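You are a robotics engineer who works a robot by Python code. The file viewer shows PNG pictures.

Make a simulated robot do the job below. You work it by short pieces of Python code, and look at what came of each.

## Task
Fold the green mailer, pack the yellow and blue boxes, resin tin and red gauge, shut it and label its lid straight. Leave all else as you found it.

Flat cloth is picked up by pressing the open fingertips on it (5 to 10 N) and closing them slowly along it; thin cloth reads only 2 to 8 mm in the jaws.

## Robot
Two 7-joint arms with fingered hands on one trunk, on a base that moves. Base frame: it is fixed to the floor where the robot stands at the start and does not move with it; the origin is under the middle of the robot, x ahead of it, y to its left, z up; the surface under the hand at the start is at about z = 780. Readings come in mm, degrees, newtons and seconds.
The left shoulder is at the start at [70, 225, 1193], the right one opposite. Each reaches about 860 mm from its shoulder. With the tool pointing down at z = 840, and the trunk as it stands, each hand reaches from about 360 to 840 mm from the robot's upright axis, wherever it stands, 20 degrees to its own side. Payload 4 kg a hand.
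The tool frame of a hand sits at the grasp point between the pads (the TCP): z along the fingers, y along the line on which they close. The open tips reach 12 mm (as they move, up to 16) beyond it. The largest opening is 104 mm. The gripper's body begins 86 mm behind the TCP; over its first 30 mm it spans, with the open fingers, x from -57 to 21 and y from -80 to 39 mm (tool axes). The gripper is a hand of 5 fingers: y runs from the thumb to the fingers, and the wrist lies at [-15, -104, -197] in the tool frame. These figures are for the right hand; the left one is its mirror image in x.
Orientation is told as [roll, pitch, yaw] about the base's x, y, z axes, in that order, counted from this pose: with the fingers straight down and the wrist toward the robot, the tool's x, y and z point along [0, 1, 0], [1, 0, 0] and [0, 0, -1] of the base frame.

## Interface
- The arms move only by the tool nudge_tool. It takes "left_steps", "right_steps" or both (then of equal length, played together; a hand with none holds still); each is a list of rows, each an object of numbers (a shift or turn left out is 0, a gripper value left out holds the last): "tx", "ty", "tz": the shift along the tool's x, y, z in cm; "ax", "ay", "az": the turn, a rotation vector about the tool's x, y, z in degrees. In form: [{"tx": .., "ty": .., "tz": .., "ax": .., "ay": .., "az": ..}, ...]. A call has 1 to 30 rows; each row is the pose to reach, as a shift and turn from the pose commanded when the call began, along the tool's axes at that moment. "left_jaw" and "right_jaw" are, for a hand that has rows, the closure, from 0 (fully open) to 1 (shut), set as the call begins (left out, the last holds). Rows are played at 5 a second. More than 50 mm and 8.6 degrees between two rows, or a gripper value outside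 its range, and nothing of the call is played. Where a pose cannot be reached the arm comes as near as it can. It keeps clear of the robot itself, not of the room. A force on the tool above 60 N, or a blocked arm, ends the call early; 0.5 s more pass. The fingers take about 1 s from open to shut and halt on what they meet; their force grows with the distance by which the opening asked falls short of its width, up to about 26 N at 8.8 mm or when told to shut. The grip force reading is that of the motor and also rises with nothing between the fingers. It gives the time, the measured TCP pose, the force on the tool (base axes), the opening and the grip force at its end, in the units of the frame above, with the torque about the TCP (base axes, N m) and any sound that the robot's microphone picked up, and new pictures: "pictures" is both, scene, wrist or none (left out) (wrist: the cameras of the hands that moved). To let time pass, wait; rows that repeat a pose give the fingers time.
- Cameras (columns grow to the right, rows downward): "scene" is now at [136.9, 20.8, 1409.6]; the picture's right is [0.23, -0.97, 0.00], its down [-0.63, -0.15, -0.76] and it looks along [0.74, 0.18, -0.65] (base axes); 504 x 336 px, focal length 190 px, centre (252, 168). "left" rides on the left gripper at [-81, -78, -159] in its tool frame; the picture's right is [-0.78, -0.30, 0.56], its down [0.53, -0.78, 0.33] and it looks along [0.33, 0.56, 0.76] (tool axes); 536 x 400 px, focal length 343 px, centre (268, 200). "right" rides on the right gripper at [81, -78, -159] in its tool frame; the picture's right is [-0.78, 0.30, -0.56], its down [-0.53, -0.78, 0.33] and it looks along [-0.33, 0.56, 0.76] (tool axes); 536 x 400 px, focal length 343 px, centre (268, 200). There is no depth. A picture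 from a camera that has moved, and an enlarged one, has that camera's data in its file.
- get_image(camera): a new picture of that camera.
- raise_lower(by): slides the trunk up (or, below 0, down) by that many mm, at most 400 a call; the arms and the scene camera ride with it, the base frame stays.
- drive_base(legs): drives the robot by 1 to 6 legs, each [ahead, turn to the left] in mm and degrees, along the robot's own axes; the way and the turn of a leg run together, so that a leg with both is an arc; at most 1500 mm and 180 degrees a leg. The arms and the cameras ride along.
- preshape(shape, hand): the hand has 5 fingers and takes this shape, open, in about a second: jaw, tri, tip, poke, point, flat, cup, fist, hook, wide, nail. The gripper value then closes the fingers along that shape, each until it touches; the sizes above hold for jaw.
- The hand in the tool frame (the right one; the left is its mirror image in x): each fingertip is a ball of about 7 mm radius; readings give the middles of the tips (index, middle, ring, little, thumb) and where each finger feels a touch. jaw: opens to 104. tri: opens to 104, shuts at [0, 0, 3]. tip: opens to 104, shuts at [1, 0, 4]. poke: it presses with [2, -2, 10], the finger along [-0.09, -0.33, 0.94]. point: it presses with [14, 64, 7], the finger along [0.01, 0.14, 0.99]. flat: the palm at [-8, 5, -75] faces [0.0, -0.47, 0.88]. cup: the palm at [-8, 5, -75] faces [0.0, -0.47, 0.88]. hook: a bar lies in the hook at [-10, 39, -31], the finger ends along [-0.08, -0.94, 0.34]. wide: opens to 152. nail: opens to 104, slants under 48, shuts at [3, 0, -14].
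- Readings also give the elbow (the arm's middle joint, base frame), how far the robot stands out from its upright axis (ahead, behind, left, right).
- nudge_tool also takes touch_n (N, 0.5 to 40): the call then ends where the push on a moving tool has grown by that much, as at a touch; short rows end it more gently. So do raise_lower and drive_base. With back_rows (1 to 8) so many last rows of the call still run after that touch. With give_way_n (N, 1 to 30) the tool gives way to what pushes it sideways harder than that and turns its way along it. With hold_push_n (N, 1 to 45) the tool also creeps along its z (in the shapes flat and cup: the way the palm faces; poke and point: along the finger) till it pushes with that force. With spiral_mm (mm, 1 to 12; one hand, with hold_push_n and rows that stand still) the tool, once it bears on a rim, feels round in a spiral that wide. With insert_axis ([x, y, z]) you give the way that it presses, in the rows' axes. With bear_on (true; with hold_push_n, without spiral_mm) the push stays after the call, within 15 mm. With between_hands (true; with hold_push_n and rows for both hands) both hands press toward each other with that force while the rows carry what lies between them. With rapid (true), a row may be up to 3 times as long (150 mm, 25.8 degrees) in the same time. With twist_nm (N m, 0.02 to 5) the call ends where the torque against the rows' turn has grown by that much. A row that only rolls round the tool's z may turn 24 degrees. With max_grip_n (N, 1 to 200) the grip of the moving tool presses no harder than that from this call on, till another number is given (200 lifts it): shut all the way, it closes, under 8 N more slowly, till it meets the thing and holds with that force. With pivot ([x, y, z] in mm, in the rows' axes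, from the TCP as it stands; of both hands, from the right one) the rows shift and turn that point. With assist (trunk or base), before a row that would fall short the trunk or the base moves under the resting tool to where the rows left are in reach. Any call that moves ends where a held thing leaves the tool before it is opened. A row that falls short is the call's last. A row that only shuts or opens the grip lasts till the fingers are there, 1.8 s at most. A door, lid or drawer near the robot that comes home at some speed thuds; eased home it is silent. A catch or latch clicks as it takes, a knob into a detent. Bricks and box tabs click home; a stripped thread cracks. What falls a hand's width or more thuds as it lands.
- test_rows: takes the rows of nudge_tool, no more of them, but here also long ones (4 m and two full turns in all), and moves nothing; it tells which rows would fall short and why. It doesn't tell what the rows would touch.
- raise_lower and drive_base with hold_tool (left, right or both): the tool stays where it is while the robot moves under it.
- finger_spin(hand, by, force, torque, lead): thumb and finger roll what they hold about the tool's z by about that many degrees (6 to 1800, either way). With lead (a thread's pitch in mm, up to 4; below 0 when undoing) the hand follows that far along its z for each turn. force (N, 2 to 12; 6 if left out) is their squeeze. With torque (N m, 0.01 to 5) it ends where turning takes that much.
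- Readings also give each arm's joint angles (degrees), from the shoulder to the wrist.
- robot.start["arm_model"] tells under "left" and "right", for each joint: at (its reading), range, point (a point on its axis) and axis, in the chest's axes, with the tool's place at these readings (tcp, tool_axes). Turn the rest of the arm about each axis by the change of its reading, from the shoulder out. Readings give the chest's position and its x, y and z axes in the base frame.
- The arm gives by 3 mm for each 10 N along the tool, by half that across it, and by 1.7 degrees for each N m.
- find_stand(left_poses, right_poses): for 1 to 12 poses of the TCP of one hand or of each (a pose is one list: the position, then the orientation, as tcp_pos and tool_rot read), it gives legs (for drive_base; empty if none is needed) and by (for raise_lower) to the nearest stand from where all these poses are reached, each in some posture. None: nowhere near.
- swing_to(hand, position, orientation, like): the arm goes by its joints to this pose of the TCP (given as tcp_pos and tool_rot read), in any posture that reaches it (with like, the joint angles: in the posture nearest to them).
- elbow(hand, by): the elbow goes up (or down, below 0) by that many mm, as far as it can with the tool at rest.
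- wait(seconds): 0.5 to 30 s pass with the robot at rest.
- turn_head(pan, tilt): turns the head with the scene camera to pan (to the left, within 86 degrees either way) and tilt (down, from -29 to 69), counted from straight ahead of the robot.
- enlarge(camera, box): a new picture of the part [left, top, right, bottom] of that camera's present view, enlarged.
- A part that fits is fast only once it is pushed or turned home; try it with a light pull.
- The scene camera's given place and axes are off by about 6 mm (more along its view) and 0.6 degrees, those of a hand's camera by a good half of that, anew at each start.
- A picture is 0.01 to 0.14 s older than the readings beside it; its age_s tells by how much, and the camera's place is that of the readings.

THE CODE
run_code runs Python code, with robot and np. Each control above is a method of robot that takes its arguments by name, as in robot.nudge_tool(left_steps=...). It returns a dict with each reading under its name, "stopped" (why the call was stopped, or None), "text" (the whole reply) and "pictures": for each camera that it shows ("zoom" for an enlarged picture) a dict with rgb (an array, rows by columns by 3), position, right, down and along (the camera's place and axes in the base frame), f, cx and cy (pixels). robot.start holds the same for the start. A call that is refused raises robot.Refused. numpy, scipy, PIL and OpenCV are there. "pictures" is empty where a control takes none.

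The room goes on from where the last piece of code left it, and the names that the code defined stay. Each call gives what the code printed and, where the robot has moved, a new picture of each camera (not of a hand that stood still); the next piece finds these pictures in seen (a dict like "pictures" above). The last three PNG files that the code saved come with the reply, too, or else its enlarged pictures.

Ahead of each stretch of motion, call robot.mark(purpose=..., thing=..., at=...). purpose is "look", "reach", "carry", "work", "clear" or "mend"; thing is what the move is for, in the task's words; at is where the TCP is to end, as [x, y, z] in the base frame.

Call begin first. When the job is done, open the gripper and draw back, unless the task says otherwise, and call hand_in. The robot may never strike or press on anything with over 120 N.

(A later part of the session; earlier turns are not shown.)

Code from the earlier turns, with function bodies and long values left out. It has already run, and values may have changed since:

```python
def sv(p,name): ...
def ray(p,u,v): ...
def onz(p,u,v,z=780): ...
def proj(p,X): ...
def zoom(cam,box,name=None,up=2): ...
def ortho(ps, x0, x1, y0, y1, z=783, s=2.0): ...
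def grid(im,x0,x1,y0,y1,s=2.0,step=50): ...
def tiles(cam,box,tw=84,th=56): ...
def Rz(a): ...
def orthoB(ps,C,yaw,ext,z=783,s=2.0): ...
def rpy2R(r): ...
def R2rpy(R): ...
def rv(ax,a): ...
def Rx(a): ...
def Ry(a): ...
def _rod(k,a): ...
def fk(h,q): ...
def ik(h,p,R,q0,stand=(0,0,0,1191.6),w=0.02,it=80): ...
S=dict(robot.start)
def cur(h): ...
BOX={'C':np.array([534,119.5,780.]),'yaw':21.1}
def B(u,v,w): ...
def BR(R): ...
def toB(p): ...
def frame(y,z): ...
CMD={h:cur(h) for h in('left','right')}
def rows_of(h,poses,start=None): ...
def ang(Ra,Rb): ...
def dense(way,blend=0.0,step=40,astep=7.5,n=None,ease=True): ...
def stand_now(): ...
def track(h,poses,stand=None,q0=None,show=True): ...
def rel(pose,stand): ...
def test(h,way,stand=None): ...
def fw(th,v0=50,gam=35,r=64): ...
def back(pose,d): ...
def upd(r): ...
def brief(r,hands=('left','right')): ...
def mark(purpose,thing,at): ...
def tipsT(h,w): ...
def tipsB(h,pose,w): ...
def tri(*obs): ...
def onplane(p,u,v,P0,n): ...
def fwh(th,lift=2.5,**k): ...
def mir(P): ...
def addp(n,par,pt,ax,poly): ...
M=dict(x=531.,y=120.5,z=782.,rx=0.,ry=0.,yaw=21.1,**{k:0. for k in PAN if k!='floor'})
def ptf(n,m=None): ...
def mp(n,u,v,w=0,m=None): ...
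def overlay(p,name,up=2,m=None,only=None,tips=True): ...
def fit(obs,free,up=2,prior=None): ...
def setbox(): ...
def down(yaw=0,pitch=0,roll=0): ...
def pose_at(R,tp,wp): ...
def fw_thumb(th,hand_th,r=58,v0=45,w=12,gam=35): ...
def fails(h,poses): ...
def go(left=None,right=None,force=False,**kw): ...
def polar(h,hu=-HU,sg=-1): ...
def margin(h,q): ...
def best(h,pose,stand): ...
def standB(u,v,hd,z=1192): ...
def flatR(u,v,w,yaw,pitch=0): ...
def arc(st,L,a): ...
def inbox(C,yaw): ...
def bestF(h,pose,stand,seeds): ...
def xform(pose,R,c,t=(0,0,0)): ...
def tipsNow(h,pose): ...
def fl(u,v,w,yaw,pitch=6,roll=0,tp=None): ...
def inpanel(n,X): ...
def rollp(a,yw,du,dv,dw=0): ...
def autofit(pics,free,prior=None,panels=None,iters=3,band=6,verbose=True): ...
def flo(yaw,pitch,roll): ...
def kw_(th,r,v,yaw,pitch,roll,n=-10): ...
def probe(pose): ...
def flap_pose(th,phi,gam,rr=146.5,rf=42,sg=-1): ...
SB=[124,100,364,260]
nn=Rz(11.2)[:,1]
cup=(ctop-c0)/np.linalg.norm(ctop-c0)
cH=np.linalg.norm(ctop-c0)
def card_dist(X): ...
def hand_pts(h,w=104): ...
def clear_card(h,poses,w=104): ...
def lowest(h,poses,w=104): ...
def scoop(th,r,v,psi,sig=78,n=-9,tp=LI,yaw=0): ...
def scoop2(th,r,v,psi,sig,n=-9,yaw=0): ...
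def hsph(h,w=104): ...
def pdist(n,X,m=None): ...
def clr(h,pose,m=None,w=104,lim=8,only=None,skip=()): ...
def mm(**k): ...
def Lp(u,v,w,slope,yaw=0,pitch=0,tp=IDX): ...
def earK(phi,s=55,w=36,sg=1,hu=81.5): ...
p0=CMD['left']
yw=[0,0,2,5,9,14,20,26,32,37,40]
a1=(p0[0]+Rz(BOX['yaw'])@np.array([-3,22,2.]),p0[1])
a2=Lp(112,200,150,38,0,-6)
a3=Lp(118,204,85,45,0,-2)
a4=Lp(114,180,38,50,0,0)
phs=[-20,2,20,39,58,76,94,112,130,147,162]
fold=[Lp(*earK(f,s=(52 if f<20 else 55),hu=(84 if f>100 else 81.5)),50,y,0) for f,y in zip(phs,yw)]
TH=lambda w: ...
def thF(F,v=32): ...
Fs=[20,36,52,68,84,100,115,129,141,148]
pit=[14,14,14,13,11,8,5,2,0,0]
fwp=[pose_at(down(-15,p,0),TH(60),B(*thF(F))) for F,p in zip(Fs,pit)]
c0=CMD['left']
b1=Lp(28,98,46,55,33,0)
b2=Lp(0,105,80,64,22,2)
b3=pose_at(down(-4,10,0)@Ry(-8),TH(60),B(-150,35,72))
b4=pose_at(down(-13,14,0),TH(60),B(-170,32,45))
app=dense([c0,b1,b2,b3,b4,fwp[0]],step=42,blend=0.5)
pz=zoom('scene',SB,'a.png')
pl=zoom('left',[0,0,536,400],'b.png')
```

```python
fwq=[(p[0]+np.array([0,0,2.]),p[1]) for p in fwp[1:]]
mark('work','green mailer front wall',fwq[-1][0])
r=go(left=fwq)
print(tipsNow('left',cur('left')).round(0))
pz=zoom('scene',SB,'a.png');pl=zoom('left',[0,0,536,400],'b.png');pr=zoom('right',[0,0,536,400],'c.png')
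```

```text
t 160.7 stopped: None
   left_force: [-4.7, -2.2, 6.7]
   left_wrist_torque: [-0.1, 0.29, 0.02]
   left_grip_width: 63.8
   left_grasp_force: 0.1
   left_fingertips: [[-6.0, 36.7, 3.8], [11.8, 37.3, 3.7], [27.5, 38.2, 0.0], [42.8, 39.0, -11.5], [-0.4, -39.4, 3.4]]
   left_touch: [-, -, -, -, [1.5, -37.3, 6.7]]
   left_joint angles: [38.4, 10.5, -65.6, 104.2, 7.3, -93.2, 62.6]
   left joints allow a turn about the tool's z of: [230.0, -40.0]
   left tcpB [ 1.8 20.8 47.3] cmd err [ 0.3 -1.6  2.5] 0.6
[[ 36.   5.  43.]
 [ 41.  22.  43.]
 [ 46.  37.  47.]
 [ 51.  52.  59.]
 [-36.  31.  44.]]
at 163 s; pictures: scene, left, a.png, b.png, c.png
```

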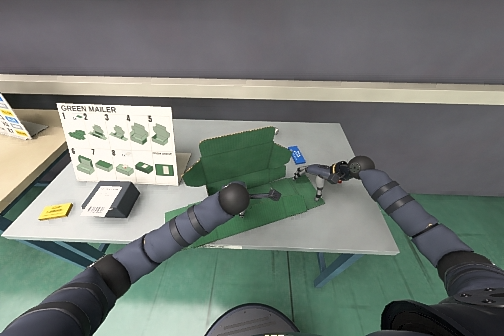

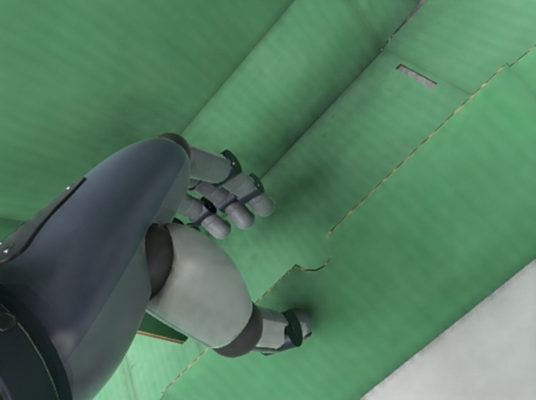

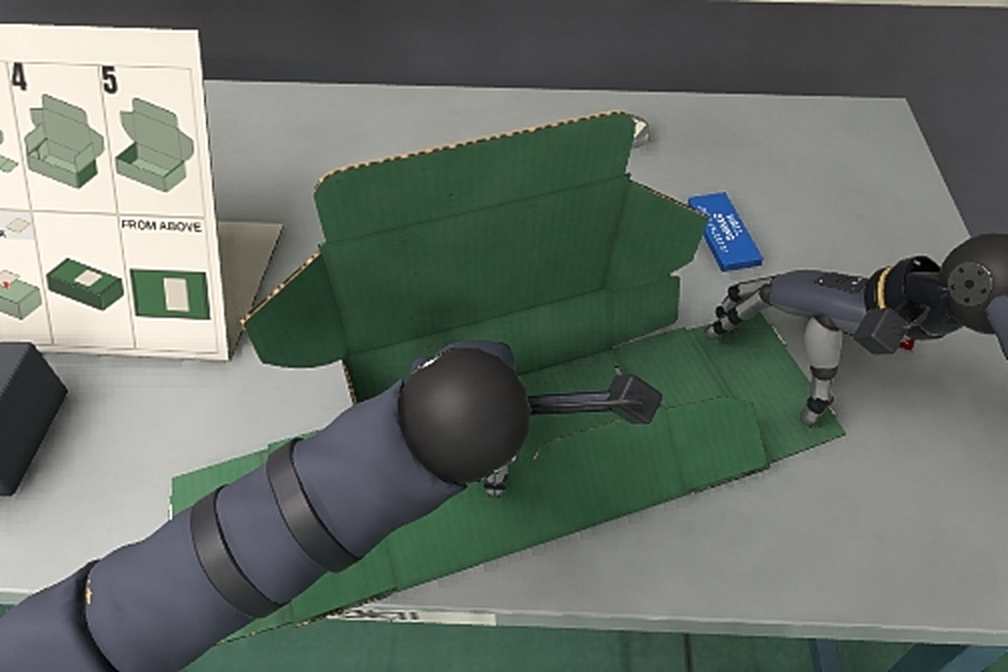

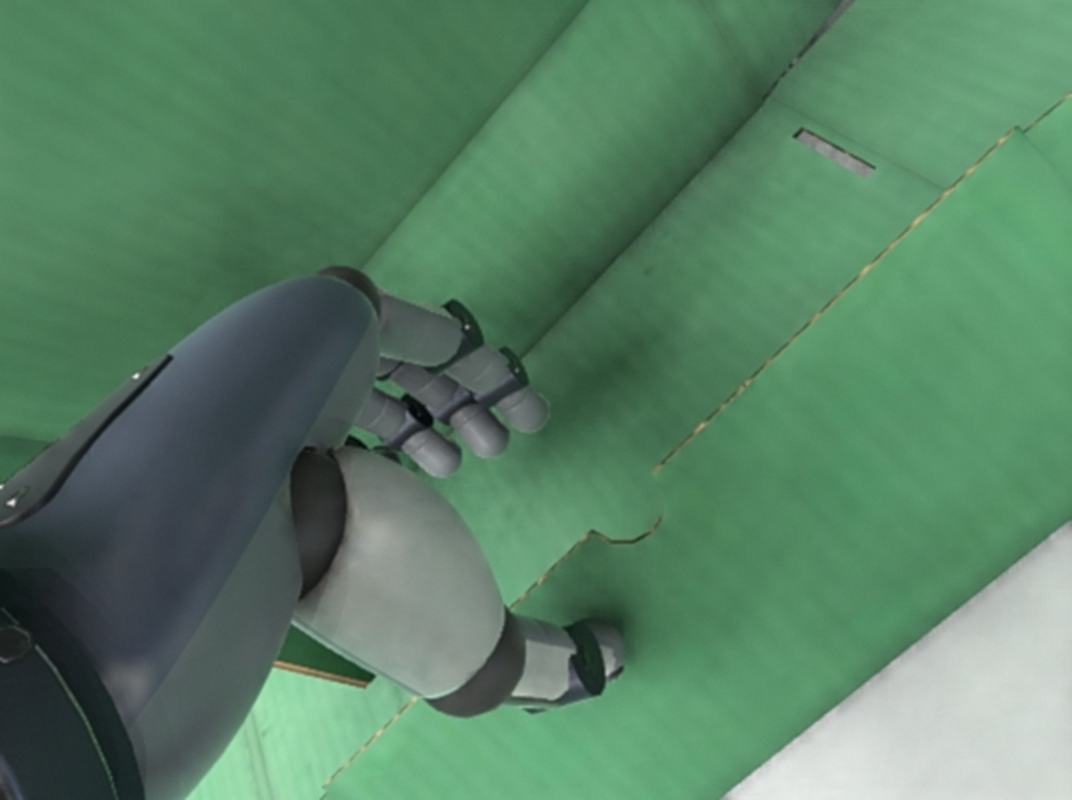

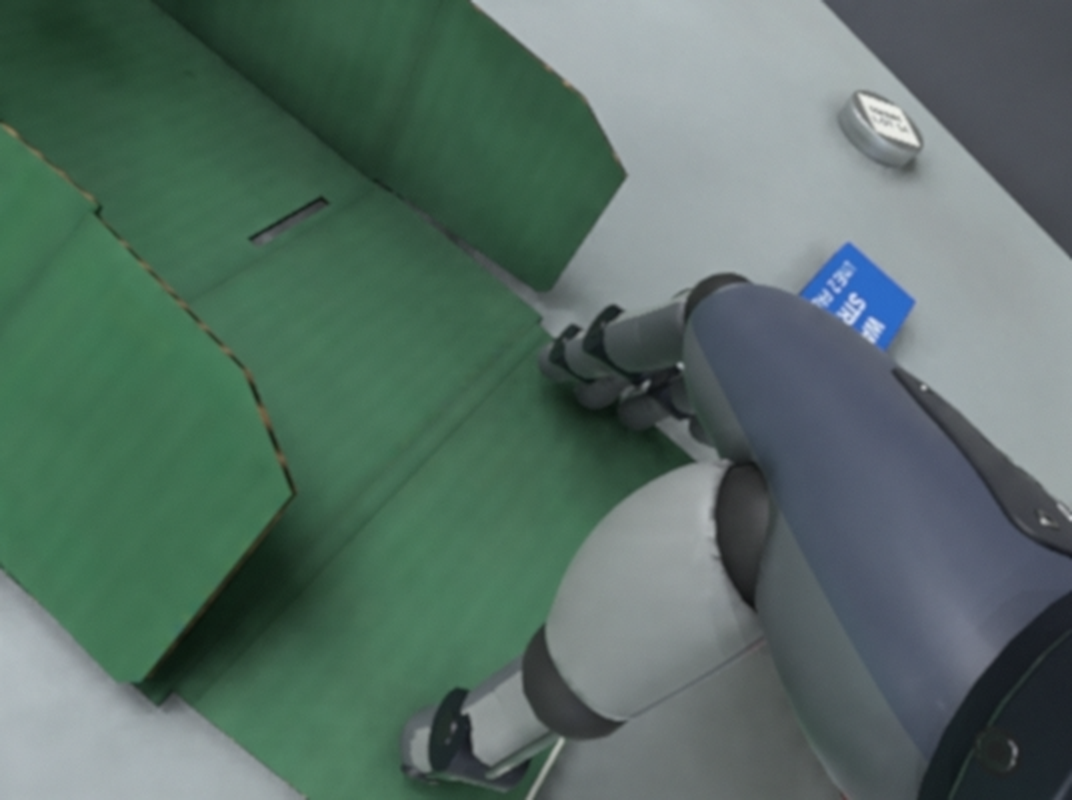

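```python
M.update(F=140,eFR=-6,eFL=-6)
obs=[(pz,'iL',(76,285,0),172,478),(pz,'iR',(-76,-285,0),845,434),(pz,'eFR',(-140,-200,0),753,405),(pz,'lid',(318,-115.5,0),627,173),(pz,'lid',(318,115.5,0),320,247),(pz,'floor',(81.5,-123.5,0),613,349),
(pl,'floor',(60,-120,1.4),799,132),(pl,'floor',(27,-120,1.4),870,172),(pl,'F',(-158.5,-123.5,0),1018,128),(pl,'F',(-158.5,11,0),592,532),
(pr,'oR',(-83,-203.5,0),160,706),(pr,'oR',(83,-203.5,0),542,319),(pr,'eKR',(140,-200,0),626,175),(pr,'eFR',(-140,-200,0),293,493),(pr,'F',(-158.5,-123.5,0),99,208),(pr,'floor',(60,-120,1.4),325,202),(pr,'floor',(27,-120,1.4),253,241)]
fit(obs,['x','y','yaw','F','K','lid','eFR','eKR']);setbox()
def earF(phi,s=55,w=50,sg=1,hu=-81.5,off=10):
    f=np.radians(phi);return hu+s*np.sin(f)-off*np.cos(f), sg*(123.5+s*np.cos(f)+off*np.sin(f)), w
c0=CMD['left']
rel_=[pose_at(down(-15,p,0),TH(60),B(*thF(F))) for F,p in ((130,1),(112,4),(94,7))]
e1=pose_at(down(-15,8,0),TH(60),B(-108,55,75))
e2=pose_at(down(-18,6,0),TH(60),B(-115,140,68))
phs=[-22,0,20,39,58,76,94,112,130,145];yw=[-20,-24,-32,-40,-48,-56,-64,-72,-80,-86]
fold=[pose_at(down(y,4,0),TH(60),B(*earF(f))) for f,y in zip(phs,yw)]
app=dense([c0]+rel_+[e1,e2,fold[0]],step=30,blend=0.6)
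for i,p in enumerate(app): print(tipsB('left',p,60)[[0,3,4]].round(0).tolist(),clr('left',p,mm(F=max(88,135-17*i),eFL=-3),w=60,lim=10))
for f,p in zip(phs,fold): print(f,clr('left',p,mm(F=88,eFL=max(f,-3)),w=60,lim=12))
print(len(app),fails('left',app+fold[1:]),clear_card('left',app+fold));track('left',app+fold,show=3)
```

```text
{'x': 534.1, 'y': 150.0, 'yaw': 33.9, 'F': 140.5, 'K': 73.0, 'lid': 28.9, 'eFR': -9.4, 'eKR': -1.1} res mm [2.  0.7 2.4 1.1 1.2 2.1 1.  0.7 0.9 2.4 2.9 1.4 0.5 1.4 0.6 0.9 0.8]
[[18.0, 7.0, 54.0], [30.0, 55.0, 72.0], [-52.0, 32.0, 53.0]] F:T 8(-139,31)
[[-7.0, 8.0, 68.0], [4.0, 56.0, 86.0], [-77.0, 33.0, 62.0]] 
[[-29.0, 21.0, 79.0], [-19.0, 69.0, 97.0], [-99.0, 46.0, 70.0]] 
[[-40.0, 46.0, 82.0], [-29.0, 93.0, 100.0], [-109.0, 71.0, 74.0]] 
[[-43.0, 74.0, 79.0], [-31.0, 122.0, 97.0], [-112.0, 101.0, 71.0]] 
[[-46.0, 103.0, 75.0], [-33.0, 150.0, 93.0], [-114.0, 131.0, 68.0]] 
[[-45.0, 128.0, 63.0], [-30.0, 175.0, 81.0], [-113.0, 158.0, 58.0]] 
[[-44.0, 140.0, 54.0], [-28.0, 186.0, 72.0], [-111.0, 171.0, 50.0]] 
-22 
0 eFL:T -0(-131,178)
20 eFL:T -0(-130,179)
39 eFL:T 0(-130,179) eKL:I 12(108,218)
58 eFL:T 1(-129,179) eKL:M -7(113,200)
76 eFL:T 1(-129,180) eKL:L1 -2(148,182)
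94 eFL:T 2(-129,180)
112 eFL:T 2(-129,180)
130 eFL:T 3(-129,179)
145 eFL:T 3(-129,179)
Traceback (most recent call last):
  File "code100", line 17, in <module>
    print(len(app),fails('left',app+fold[1:]),clear_card('left',app+fold));track('left',app+fold,show=3)
                                              ~~~~~~~~~~^^^^^^^^^^^^^^^^^
  File "code74", line 13, in clear_card
    def clear_card(h,poses,w=104): return [round(min(card_dist(p+R@np.array(t))-r for t,r in hand_pts(h,w))) for p,R in poses]
                                                 ~~~^^^^^^^^^^^^^^^^^^^^^^^^^^^^^^^^^^^^^^^^^^^^^^^^^^^^^^^
  File "code74", line 13, in <genexpr>
    def clear_card(h,poses,w=104): return [round(min(card_dist(p+R@np.array(t))-r for t,r in hand_pts(h,w))) for p,R in poses]
                                                     ~~~~~~~~~^^^^^^^^^^^^^^^^^
  File "code74", line 6, in card_dist
    d=X-c0;a=np.clip(d@cup,0,cH);b=np.clip(d@nn,0,425);return np.linalg.norm(d-a*cup-b*nn)
      ~^~~
ValueError: setting an array element with a sequence. The requested array has an inhomogeneous shape after 2 dimensions. The detected shape was (2, 3) + inhomogeneous part.
at 165 s; pictures: scene
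```

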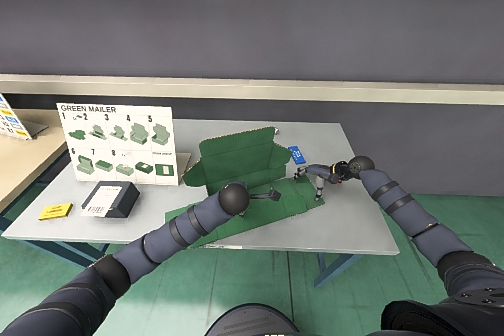

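```python
CARD=(np.array([563.9,445,781.]),np.array(cup,float).copy(),float(cH),np.array(nn,float).copy())
print(CARD)
def card_dist(X):
    d=X-CARD[0];a=np.clip(d@CARD[1],0,CARD[2]);b=np.clip(d@CARD[3],0,425);return np.linalg.norm(d-a*CARD[1]-b*CARD[3])
s0=CMD['left']
rel_=[pose_at(down(-15,p,0),TH(60),B(*thF(F))) for F,p in ((130,2),(112,7),(94,13))]
e1=pose_at(down(-18,20,0),TH(60),B(-108,58,68))
e2=pose_at(down(-24,33,0),TH(60),B(-114,140,55))
phs=[-22,0,20,39,58,76,94,112,130,146];yw=[-26,-30,-37,-45,-53,-61,-69,-77,-85,-92]
fold=[pose_at(down(y,40,0),TH(60),B(*earF(f,w=45,off=8.4))) for f,y in zip(phs,yw)]
app=dense([s0]+rel_+[e1,e2,fold[0]],step=32,blend=0.5)
for i,p in enumerate(app): print(tipsB('left',p,60)[[0,3,4]].round(0).tolist(),clr('left',p,mm(F=max(88,135-17*i),eFL=-3,eKL=96,K=76,lid=24),w=60,lim=10))
for f,p in zip(phs,fold): print(f,clr('left',p,mm(F=88,eFL=max(f,-3),eKL=96,K=76,lid=24),w=60,lim=12))
print(len(app),fails('left',app+fold[1:]),clear_card('left',app+fold));track('left',app+fold,show=3)
```

```text
(array([563.9, 445. , 781. ]), array([0.5, 0.1, 0.9]), 302.9413808351579, array([-0.2,  1. ,  0. ]))
[[19.0, 7.0, 55.0], [30.0, 55.0, 73.0], [-51.0, 32.0, 53.0]] F:T 7(-139,31)
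[[-5.0, 7.0, 73.0], [5.0, 55.0, 90.0], [-74.0, 32.0, 62.0]] 
[[-28.0, 17.0, 84.0], [-19.0, 65.0, 101.0], [-95.0, 43.0, 65.0]] 
[[-44.0, 39.0, 92.0], [-35.0, 88.0, 109.0], [-108.0, 67.0, 66.0]] 
[[-51.0, 68.0, 93.0], [-41.0, 117.0, 109.0], [-111.0, 97.0, 62.0]] 
[[-57.0, 97.0, 94.0], [-46.0, 146.0, 110.0], [-113.0, 127.0, 57.0]] 
[[-60.0, 126.0, 93.0], [-49.0, 175.0, 107.0], [-112.0, 157.0, 50.0]] 
[[-61.0, 141.0, 92.0], [-50.0, 190.0, 106.0], [-110.0, 171.0, 45.0]] 
-22 
0 eFL:T -2(-126,178)
20 eFL:T -1(-125,179)
39 eFL:T -1(-125,179)
58 eFL:T -1(-124,179)
76 eFL:T -0(-124,179) eKL:R 11(157,205)
94 eFL:T 0(-124,180)
112 eFL:T 1(-124,179)
130 eFL:T 1(-124,179)
146 eFL:T 1(-124,179)
8 None [227, 248, 263, 267, 260, 256, 250, 247, 247, 229, 215, 206, 203, 210, 222, 221, 223, 216]
0 [ 38.  12. -67. 108.   4. -94.  64.] 0.0 0.0 elb [ 277.  274. -253.] wr [ 358.  -13. -163.]
3 [ 32.  22. -81. 128. -21. -94.  72.] 0.0 0.0 elb [ 240.  328. -264.] wr [ 240.   28. -185.]
6 [ 26.  46. -90. 135. -47. -74.  87.] 0.1 0.0 elb [ 177.  450. -218.] wr [ 190.  140. -243.]
9 [ 28.  54. -90. 132. -52. -62.  95.] 0.0 0.0 elb [ 169.  481. -184.] wr [ 208.  181. -258.]
12 [ 40.  58. -88. 121. -54. -26. 106.] 0.0 0.0 elb [ 194.  496. -144.] wr [ 304.  228. -258.]
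15 [ 25.  45. -56. 108. -71.  18. 114.] 0.1 0.0 elb [ 183.  448. -216.] wr [ 389.  219. -258.]
17 [ 28.  38. -55. 101. -65.  36. 104.] 0.0 0.0 elb [ 207.  418. -231.] wr [ 424.  197. -258.]
at 167 s; pictures: scene
```

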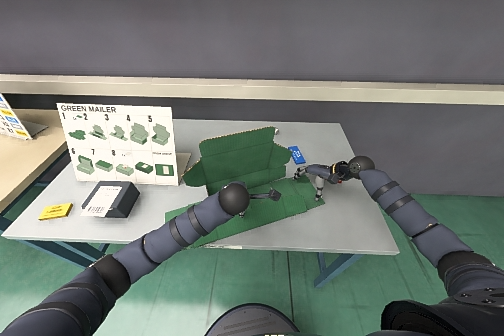

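```python
yw=[-26,-29,-34,-40,-46,-52,-57,-61,-65,-68];pt=[40,40,40,40,40,40,37,33,28,24]
fold=[pose_at(down(y,p,0),TH(60),B(*earF(f,w=45,off=8.4))) for f,y,p in zip(phs,yw,pt)]
for f,p in zip(phs,fold): print(f,clr('left',p,mm(F=88,eFL=max(f,-3),eKL=96,K=76,lid=24),w=60,lim=12))
track('left',app+fold,show=2)
mark('reach','green mailer front left ear',app[-1][0])
r=go(left=app)
pz=zoom('scene',SB,'a.png');pl=zoom('left',[0,0,536,400],'b.png');pr=zoom('right',[0,0,536,400],'c.png')
M.update(F=85,eFL=-3,eFR=-3,K=76,lid=24);autofit([pz,pl,pr],['x','y','yaw','F','K','lid','eFR','eFL'],band=10)
overlay(pz,'a.png');overlay(pl,'b.png');overlay(pr,'c.png')
```

```text
-22 
0 eFL:T -2(-126,178)
20 eFL:T -1(-125,179)
39 eFL:T -1(-125,179)
58 eFL:T -1(-124,179)
76 eFL:T -0(-124,179) eKL:R 9(159,200)
94 eFL:T 0(-124,180)
112 eFL:T 1(-124,179)
130 eFL:T 1(-124,179)
146 eFL:T2 1(-152,163)
0 [ 38.  12. -67. 108.   4. -94.  64.] 0.0 0.0 elb [ 277.  274. -253.] wr [ 358.  -13. -163.]
2 [ 34.  16. -76. 121. -13. -96.  70.] 0.0 0.0 elb [ 255.  295. -265.] wr [ 272.   -2. -174.]
4 [ 31.  30. -84. 132. -27. -88.  75.] 0.0 0.0 elb [ 222.  371. -254.] wr [ 221.   65. -201.]
6 [ 26.  46. -90. 135. -47. -74.  87.] 0.1 0.0 elb [ 177.  450. -218.] wr [ 190.  140. -243.]
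8 [ 25.  50. -91. 134. -54. -70.  92.] 0.0 0.0 elb [ 165.  465. -206.] wr [ 184.  159. -258.]
10 [ 32.  56. -89. 130. -50. -55.  97.] 0.0 0.0 elb [ 176.  488. -170.] wr [ 233.  195. -258.]
12 [ 39.  57. -89. 124. -49. -36. 101.] 0.0 0.0 elb [ 195.  490. -153.] wr [ 289.  213. -258.]
14 [ 49.  53. -92. 118. -40. -23.  97.] 0.0 0.0 elb [ 231.  476. -143.] wr [ 336.  203. -248.]
16 [  68.   44. -108.  116.  -17.  -22.   86.] 0.1 0.0 elb [ 298.  442. -100.] wr [ 366.  165. -223.]
17 [  75.   40. -114.  115.   -9.  -23.   83.] 0.0 0.0 elb [323. 423. -78.] wr [ 371.  146. -212.]
t 170.0 stopped: None
   left_force: [0.3, 1.2, -0.3]
   left_wrist_torque: [0.01, 0.01, 0.0]
   left_grip_width: 60.8
   left_grasp_force: 0.1
   left_fingertips: [[-6.0, 36.7, 3.8], [11.8, 37.3, 3.7], [27.5, 38.2, 0.0], [42.8, 39.0, -11.5], [0.6, -37.8, 3.2]]
   left_joint angles: [24.4, 49.9, -90.7, 133.1, -54.1, -69.9, 91.6]
   left joints allow a turn about the tool's z of: [220.0, -120.0]
   left tcpB [-83.2 158.9  67.8] cmd err [ 2.4 -0.6 -2.5] 0.4
{'x': 534.6, 'y': 150.2, 'yaw': 33.2, 'F': 84.5, 'K': 76.6, 'lid': 23.7, 'eFR': -0.8, 'eFL': -0.9} n 331 med res 1.06
at 172 s; pictures: scene, left, a.png, b.png, c.png
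```

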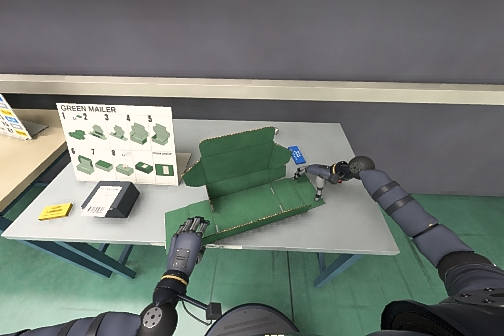

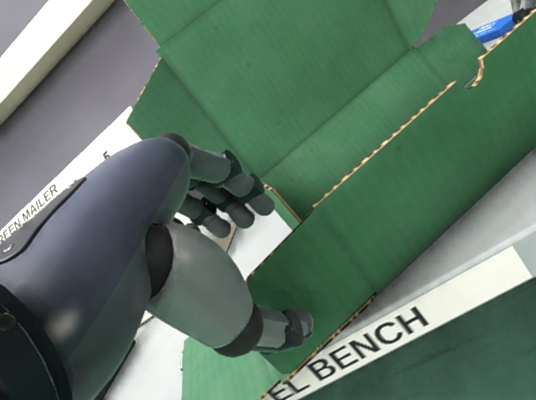

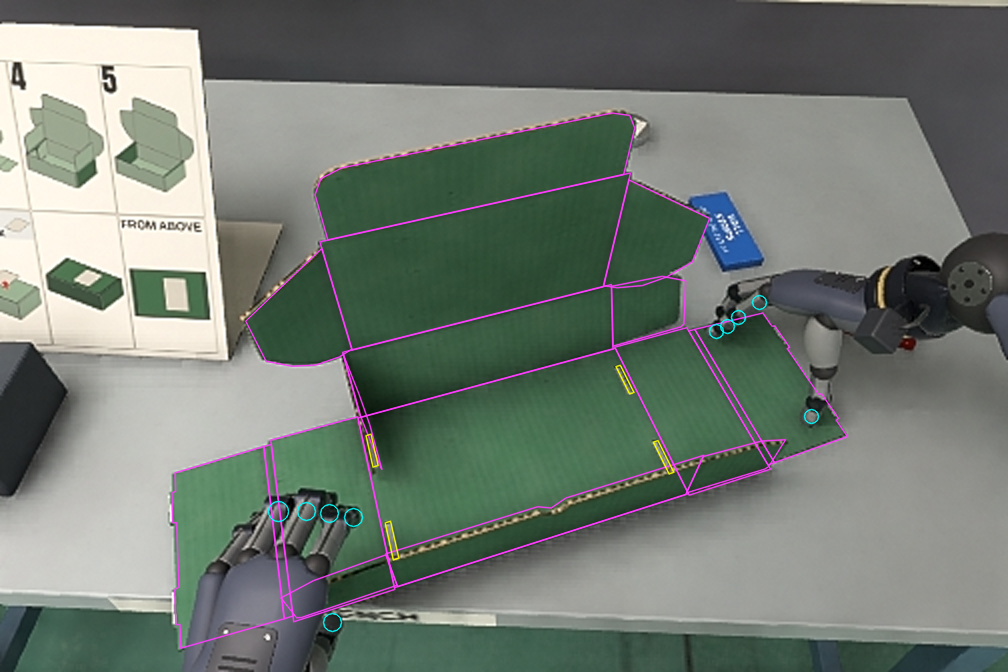

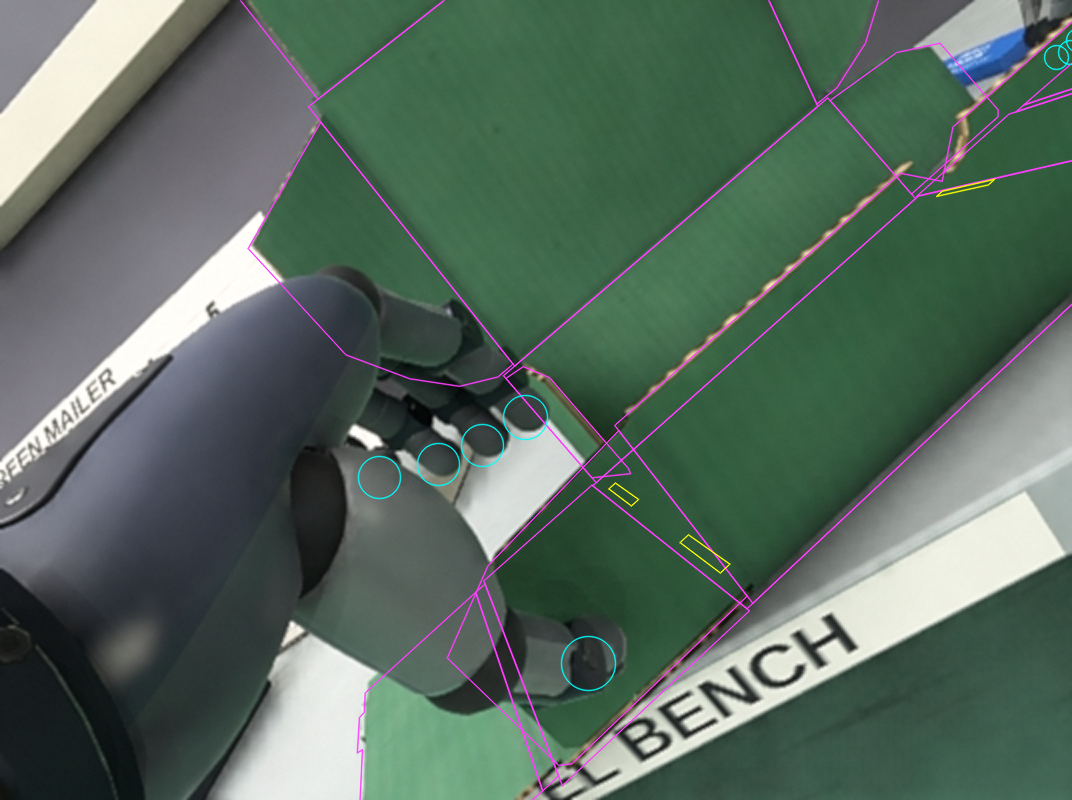

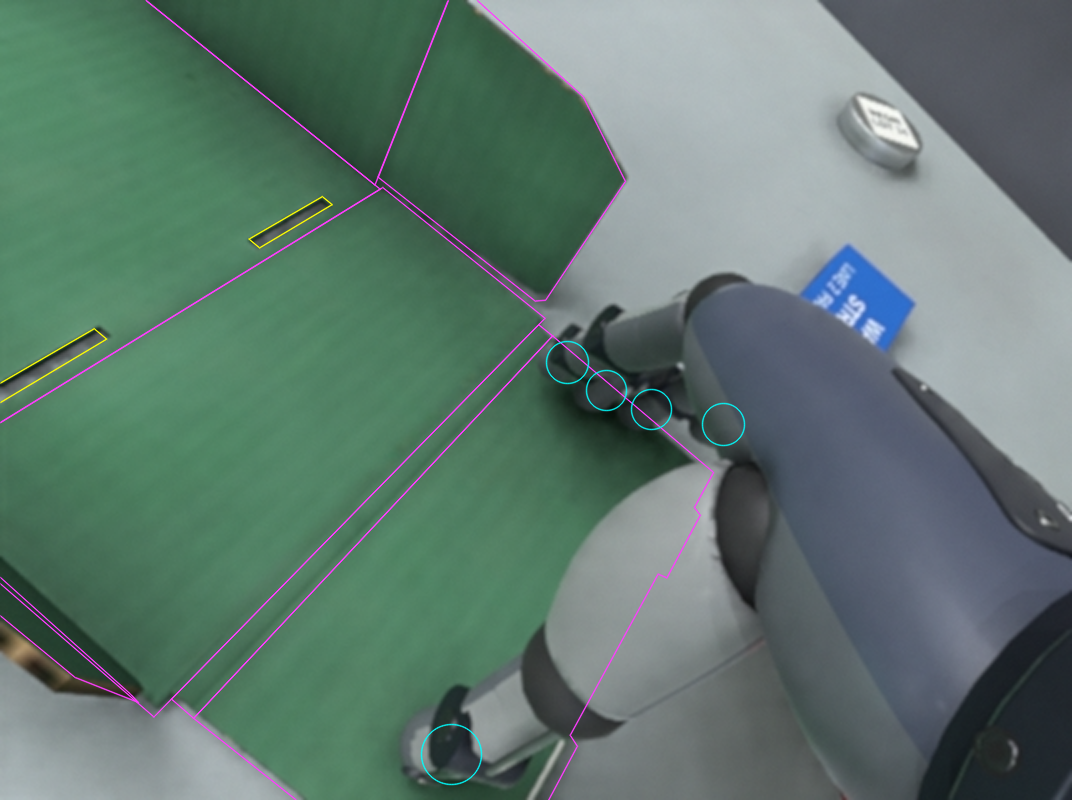

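```python
setbox()
phs2=[0,20,39,58,76,94,112,128,142];yw=[-29,-33,-38,-43,-48,-53,-57,-60,-62];pt=[40,40,40,40,40,37,32,27,22]
fold=[pose_at(down(y,p,0),TH(60),B(*earF(f,w=43,off=8.4))) for f,y,p in zip(phs2,yw,pt)]
for f,p in zip(phs2,fold): print(f,clr('left',p,mm(F=88,eFL=max(f,-3)),w=60,lim=10))
mark('work','green mailer front left ear',fold[-1][0])
r=go(left=fold)
print(tipsNow('left',cur('left')).round(0))
pz=zoom('scene',SB,'a.png');pl=zoom('left',[0,0,536,400],'b.png');pr=zoom('right',[0,0,536,400],'c.png')
M.update(eFL=135);autofit([pz,pl,pr],['x','y','yaw','F','eFL'],band=10)
overlay(pz,'a.png');overlay(pl,'b.png');overlay(pr,'c.png')
```

```text
0 eFL:T -1(-124,178)
20 eFL:T -1(-123,179)
39 eFL:T -1(-123,179)
58 eFL:T -1(-122,179)
76 eFL:T -0(-122,179) eKL:M 7(152,208)
94 eFL:T 0(-122,179)
112 eFL:T 1(-122,179)
128 eFL:T 1(-122,179)
142 eFL:T2 0(-151,164)
t 174.8 stopped: None
   left_force: [-0.3, 0.7, 1.1]
   left_wrist_torque: [0.03, 0.01, -0.03]
   left_grip_width: 59.9
   left_grasp_force: 0.1
   left_fingertips: [[-6.0, 36.7, 3.8], [11.8, 37.3, 3.7], [27.5, 38.2, 0.0], [42.8, 39.0, -11.5], [0.8, -37.5, 2.7]]
   left_touch: [-, -, -, -, [-5.7, -36.2, 4.0]]
   left_joint angles: [72.9, 39.1, -112.1, 115.7, -3.2, -29.3, 79.3]
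   left joints allow a turn about the tool's z of: [220.0, -140.0]
   left tcpB [-24.1  55.2  56. ] cmd err [ 1.2 -0.5 -2.7] 0.5
[[-13.  21.  66.]
 [  3.  29.  66.]
 [ 17.  36.  70.]
 [ 29.  47.  81.]
 [-39.  86.  40.]]
{'x': 535.5, 'y': 150.2, 'yaw': 33.5, 'F': 81.9, 'eFL': 142.6} n 329 med res 1.21
at 177 s; pictures: scene, left, a.png, b.png, c.png
```

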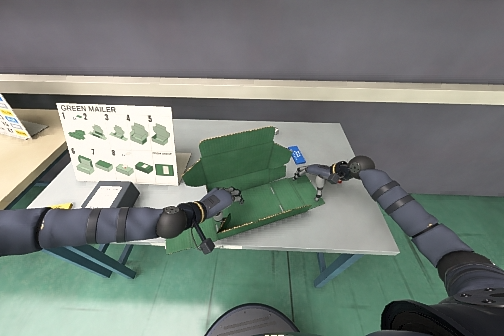

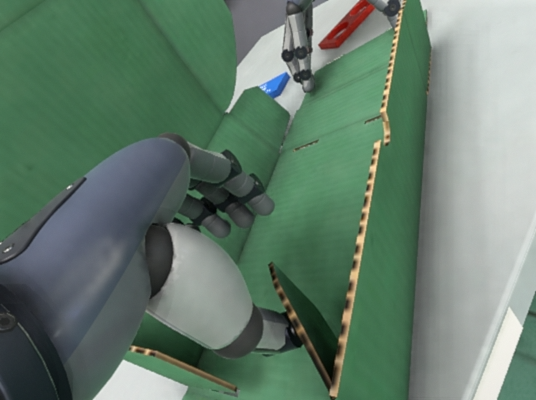

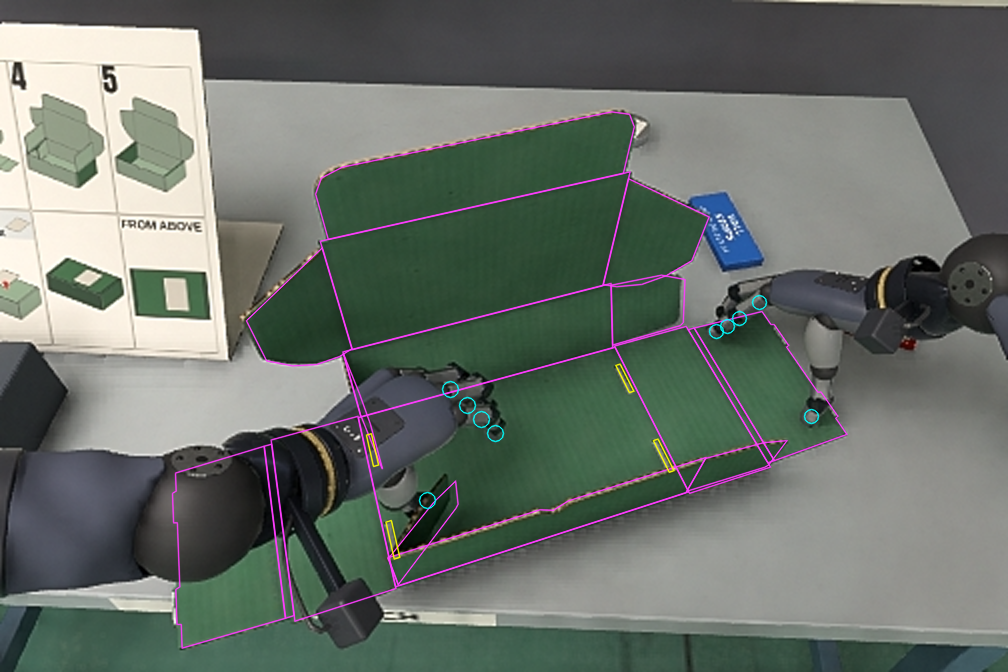

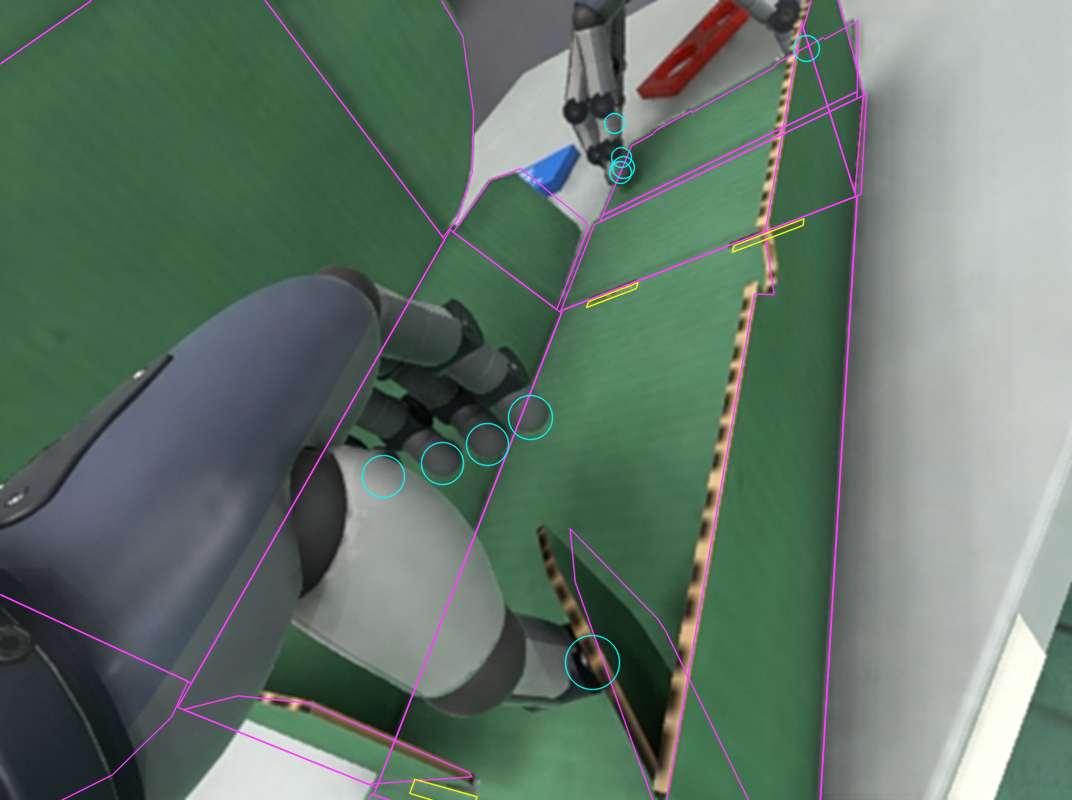

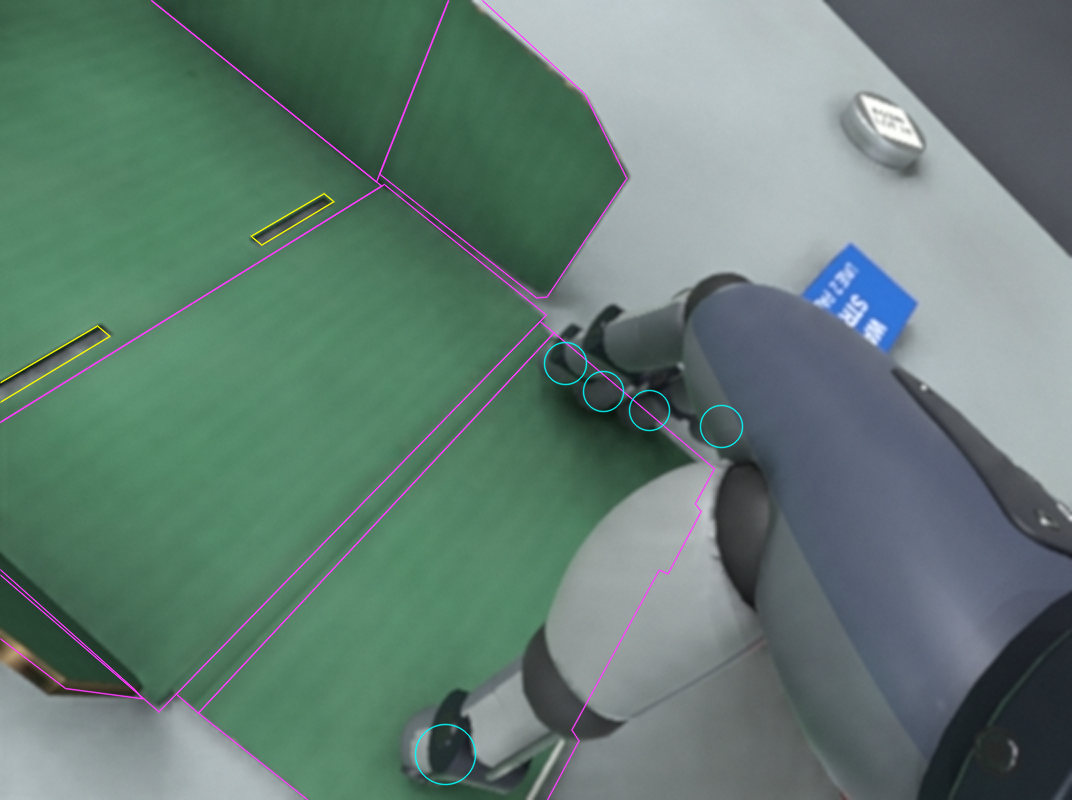

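```python
setbox();M.update(eFL=86,F=84)
def edge_e(u,v): p=B(u,v,0);return p[0]*np.cos(np.radians(11.8))+p[1]*np.sin(np.radians(11.8))-423
print(edge_e(-55,268),edge_e(-76,285),toB([75.9,-1.8,0]))
def side_pt(A,g,rho,sg=1):
    a=np.radians(A);g=np.radians(g);return np.array([sg*(126+77.5*np.cos(a)+rho*np.cos(g)),1.4+77.5*np.sin(a)+rho*np.sin(g)])
def side_R(gh,gam,sg=1):
    g=np.radians(gh);s=np.radians(gam);d=np.array([0,sg*np.cos(g),np.sin(g)]);n=np.array([0,-sg*np.sin(g),np.cos(g)])
    return BR(frame(n,-d*np.cos(s)+np.array([1,0,0])*np.sin(s)))
def side_pose(A,g,gh,rho=63,u=-55,gam=30,sg=1): return B(u,*side_pt(A,g,rho,sg)),side_R(gh,gam,sg)
def mS(A,g,side='L',**k): return mm(**{'o'+side:A,'s'+side:(g-A)/2,'i'+side:(g-A)/2},**k)
G0=side_pose(0,0,15)
s0=CMD['left']
w1=pose_at(down(-60,26,0),TH(60),B(-25,118,47));w2=pose_at(down(-58,36,0),TH(60),B(-35,165,58))
w3=(B(-85,290,55),side_R(30,30));w4=back(G0,42)
appL=dense([s0,w1,w2,w3,w4,G0],step=42,blend=0.6)
for p in appL: print(tipsB('left',p,60)[[0,4]].round(0).tolist(),clr('left',p,w=60,lim=10))
seq=[(0,8,22),(0,17,30),(1,27,38),(2,37,46),(3,47,54),(4,57,62),(5,67,70),(6,77,78),(8,87,86),(12,97,94),(19,106,102),(28,115,110),(39,124,118),(51,132,125),(63,139,130),(74,144,133),(84,147,135)]
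foldL=[side_pose(*s) for s in seq]
for s,p in zip(seq,foldL): print(s,toB(p[0]).round(0),clr('left',p,mS(s[0],s[1]),w=3,lim=10,skip=('iL',)))
print(fails('left',appL+foldL));track('left',appL+foldL,show=2)
```

```text
-18.15913406352422 -43.95219121781781 [-467.2  126.7 -780.6]
[[-5.0, 40.0, 74.0], [-33.0, 103.0, 45.0]] eFL:T2 -6(-156,168)
[[-1.0, 77.0, 87.0], [-29.0, 136.0, 51.0]] eFL:T 0(-126,181)
[[-11.0, 114.0, 98.0], [-37.0, 169.0, 55.0]] 
[[-28.0, 149.0, 97.0], [-48.0, 201.0, 48.0]] 
[[-46.0, 184.0, 94.0], [-59.0, 233.0, 40.0]] 
[[-64.0, 219.0, 90.0], [-69.0, 265.0, 32.0]] 
[[-81.0, 253.0, 85.0], [-80.0, 295.0, 24.0]] 
[[-86.0, 273.0, 72.0], [-81.0, 308.0, 7.0]] 
[[-81.0, 281.0, 54.0], [-77.0, 308.0, -15.0]] 
[[-69.0, 268.0, 40.0], [-64.0, 291.0, -30.0]] 
[[-59.0, 252.0, 36.0], [-54.0, 274.0, -35.0]] 
(0, 8, 22) [-55. 266.  10.] 
(0, 17, 30) [-55. 264.  20.] 
(1, 27, 38) [-55. 260.  31.] 
(2, 37, 46) [-55. 254.  42.] 
(3, 47, 54) [-55. 246.  52.] 
(4, 57, 62) [-55. 238.  60.] 
(5, 67, 70) [-55. 228.  66.] 
(6, 77, 78) [-55. 217.  71.] 
(8, 87, 86) [-55. 206.  75.] 
(12, 97, 94) [-55. 194.  80.] 
(19, 106, 102) [-55. 182.  87.] 
(28, 115, 110) [-55. 168.  95.] 
(39, 124, 118) [-55. 151. 102.] 
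(51, 132, 125) [-55. 133. 108.] 
(63, 139, 130) [-55. 114. 112.] 
(74, 144, 133) [-55.  96. 113.] 
(84, 147, 135) [-55.  81. 113.] 
None
0 [  70.   44. -109.  117.   -8.  -28.   81.] 0.0 0.0 elb [304. 440. -90.] wr [ 364.  161. -212.]
2 [ 43.  61. -85. 122. -43. -16.  97.] 0.0 0.0 elb [ 191.  504. -130.] wr [ 324.  244. -237.]
4 [  47.   70. -103.  116. -114.  -35.  157.] 0.0 0.0 elb [161. 529. -93.] wr [ 280.  321. -291.]
6 [  42.   72. -108.  104. -133.  -61.  165.] 0.1 0.0 elb [145. 534. -92.] wr [ 248.  393. -349.]
8 [  37.   61. -111.   83. -132.  -85.  170.] 0.1 0.1 elb [ 171.  503. -148.] wr [ 249.  411. -434.]
10 [  41.   51. -117.   75. -125.  -90.  170.] 0.0 0.0 elb [ 208.  469. -175.] wr [ 277.  380. -465.]
12 [  50.   62. -120.   92. -128.  -70.  163.] 0.0 0.0 elb [ 195.  507. -119.] wr [ 276.  385. -393.]
14 [  59.   71. -121.  109. -126.  -44.  155.] 0.0 0.0 elb [172. 531. -72.] wr [ 279.  368. -314.]
16 [  62.   75. -113.  123. -109.  -17.  135.] 0.0 0.0 elb [156. 539. -55.] wr [ 285.  329. -244.]
18 [  89.   66. -134.  132.  -22.  -20.   55.] 0.0 0.0 elb [217. 520. -17.] wr [ 294.  272. -188.]
20 [  96.   51. -132.  136.   14.  -40.   31.] 0.2 0.0 elb [290. 472.   8.] wr [ 305.  203. -146.]
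22 [ 104.   30. -131.  133.   37.  -54.   29.] 0.1 0.0 elb [357. 378.  59.] wr [ 317.  123. -114.]
24 [ 109.   11. -128.  124.   60.  -61.   23.] 0.0 0.0 elb [383. 274.  94.] wr [331.  35. -97.]
26 [ 109.    0. -125.  114.   73.  -65.   17.] 0.0 0.0 elb [386. 211.  95.] wr [341. -29. -97.]
27 [ 108.   -3. -124.  110.   76.  -67.   15.] 0.0 0.0 elb [386. 191.  91.] wr [345. -51. -99.]
at 179 s; pictures: scene
```

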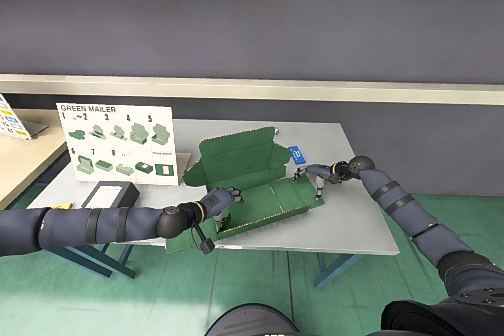

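```python
def mk(gam,gh0,u=-55):
    G0=side_pose(0,0,gh0,gam=gam,u=u)
    w1=pose_at(down(-56,24,0),TH(60),B(-25,118,47));w2=pose_at(down(-48,30,0),TH(60),B(-35,165,58))
    w3=(B(-88,290,58),side_R(gh0+15,gam));w4=back(G0,42)
    appL=dense([s0,w1,w2,w3,w4,G0],step=42,blend=0.6)
    f=[]
    for A,g,gh in seq:
        f.append(side_pose(A,g,np.interp(g,[0,60,100,147],[gh0,62,94,128]),gam=gam,u=u))
    return appL,f
def qs(h,poses,q0=None,stand=None):
    stand=stand or stand_now();q=np.array(q0 if q0 is not None else S[h+'_joint angles'],float);o=[];w=0
    for p,R in poses:
        q,e,ea,pts=ik(h,p,R,q,stand);o.append(q.copy());w=max(w,e,ea)
    o=np.array(o);return o,w
for gam,gh0 in((30,30),(45,15),(45,28),(55,20),(55,32)):
    a,f=mk(gam,gh0);o,w=qs('left',a+f)
    print(gam,gh0,'err',round(w,1),'min',o.min(0).round(),'max',o.max(0).round(),'step',np.abs(np.diff(o,axis=0)).max().round(),'min|j6|',np.abs(o[:,5]).min().round(),'end',o[-1].round())
```

```text
30 30 err 0.2 min [   4.   10. -110.   88. -154.  -66.   81.] max [ 71.  80. -38. 136.  -6. 112. 170.] step 35.0 min|j6| 6.0 end [  51.   10.  -72.  114. -149.  112.  162.]
45 15 err 0.3 min [  21.   14. -110.   80. -128.  -98.   -3.] max [ 72.  74. -84. 140.  34. -23. 159.] step 33.0 min|j6| 23.0 end [ 72.  14. -98. 121.  34. -98.  -3.]
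45 28 err 0.2 min [  26.   13. -110.   90. -126.  -97.   -1.] max [ 73.  77. -88. 140.  35. -23. 149.] step 32.0 min|j6| 23.0 end [ 73.  13. -99. 121.  35. -97.  -1.]
55 20 err 0.2 min [  21.   15. -110.   85. -121. -102.  -14.] max [ 71.  71. -91. 140.  17. -31. 143.] step 24.0 min|j6| 31.0 end [  61.   15.  -95.  125.   17. -102.  -14.]
55 32 err 0.2 min [  26.   15. -110.   93. -118. -101.  -12.] max [ 71.  74. -95. 140.  19. -31. 133.] step 23.0 min|j6| 31.0 end [  64.   15.  -97.  125.   19. -101.  -12.]
at 179 s; pictures: none, as the robot has not moved
```

```python
print(toB(CMD['right'][0]),toB(cur('right')[0]),ang(CMD['right'][1],cur('right')[1]))
r0=CMD['right']
Rh=down(0,2.4,15)
hold=(B(0,-12,toB(r0[0])[2]),Rh)
wayR=[r0,(r0[0]+np.array([0,0,26.]),r0[1]),(B(0,-170,36),down(4,2.4,15)),(B(0,-20,34),Rh),(B(0,-12,18),Rh),hold]
appR=dense(wayR,step=38,blend=0.4)
for i,p in enumerate(appR): print(toB(p[0]).round(0),clr('right',p,w=max(86,104-15*i),lim=14))
print(fails('right',appR))
gam=45;G0=side_pose(0,0,20,rho=59,gam=gam,u=-56)
w1=pose_at(down(-58,24,0),TH(60),B(-26,112,46));w2=pose_at(down(-52,28,0),TH(60),B(-27,150,54))
rel_=dense([s0,w1,w2],step=26,ease=False)
w3=(B(-88,285,58),side_R(35,gam));w4=back(G0,42)
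appL=dense([w2,w3,w4,G0],step=40,blend=0.6)
for p in rel_+appL: print(tipsB('left',p,60)[[0,4]].round(0).tolist(),clr('left',p,w=60,lim=12))
print(len(rel_),len(appL),len(appR),fails('left',rel_+appL))
```

```text
[   1.8 -243.7   14.5] [   3.1 -244.2   14.1] 0.31622772989363535
[   2. -243.   30.] 
[   1. -219.   39.] 
[   0. -185.   37.] 
[  -0. -151.   36.] 
[  -0. -117.   35.] 
[ -0. -83.  35.] 
[ -0. -49.  34.] 
[ -0. -19.  28.] 
[  0. -12.  14.] floor:R 1(50,-39) table:R 2
None
[[0.0, 44.0, 74.0], [-30.0, 106.0, 45.0]] eFL:T2 -7(-157,171)
[[7.0, 69.0, 80.0], [-26.0, 127.0, 49.0]] eFL:T -8(-124,183)
[[9.0, 94.0, 88.0], [-27.0, 150.0, 54.0]] eKL:R 4(158,190)
[[1.0, 108.0, 88.0], [-32.0, 163.0, 51.0]] eKL:M 7(151,208)
[[-16.0, 136.0, 88.0], [-43.0, 190.0, 46.0]] 
[[-32.0, 164.0, 88.0], [-53.0, 217.0, 40.0]] 
[[-49.0, 192.0, 88.0], [-64.0, 243.0, 36.0]] 
[[-67.0, 220.0, 87.0], [-73.0, 270.0, 32.0]] 
[[-83.0, 248.0, 85.0], [-83.0, 295.0, 27.0]] 
[[-89.0, 263.0, 72.0], [-86.0, 304.0, 11.0]] 
[[-88.0, 268.0, 53.0], [-84.0, 302.0, -13.0]] 
[[-72.0, 257.0, 39.0], [-68.0, 287.0, -29.0]] 
[[-58.0, 244.0, 34.0], [-55.0, 274.0, -34.0]] 
3 10 9 None
at 182 s; pictures: scene
```

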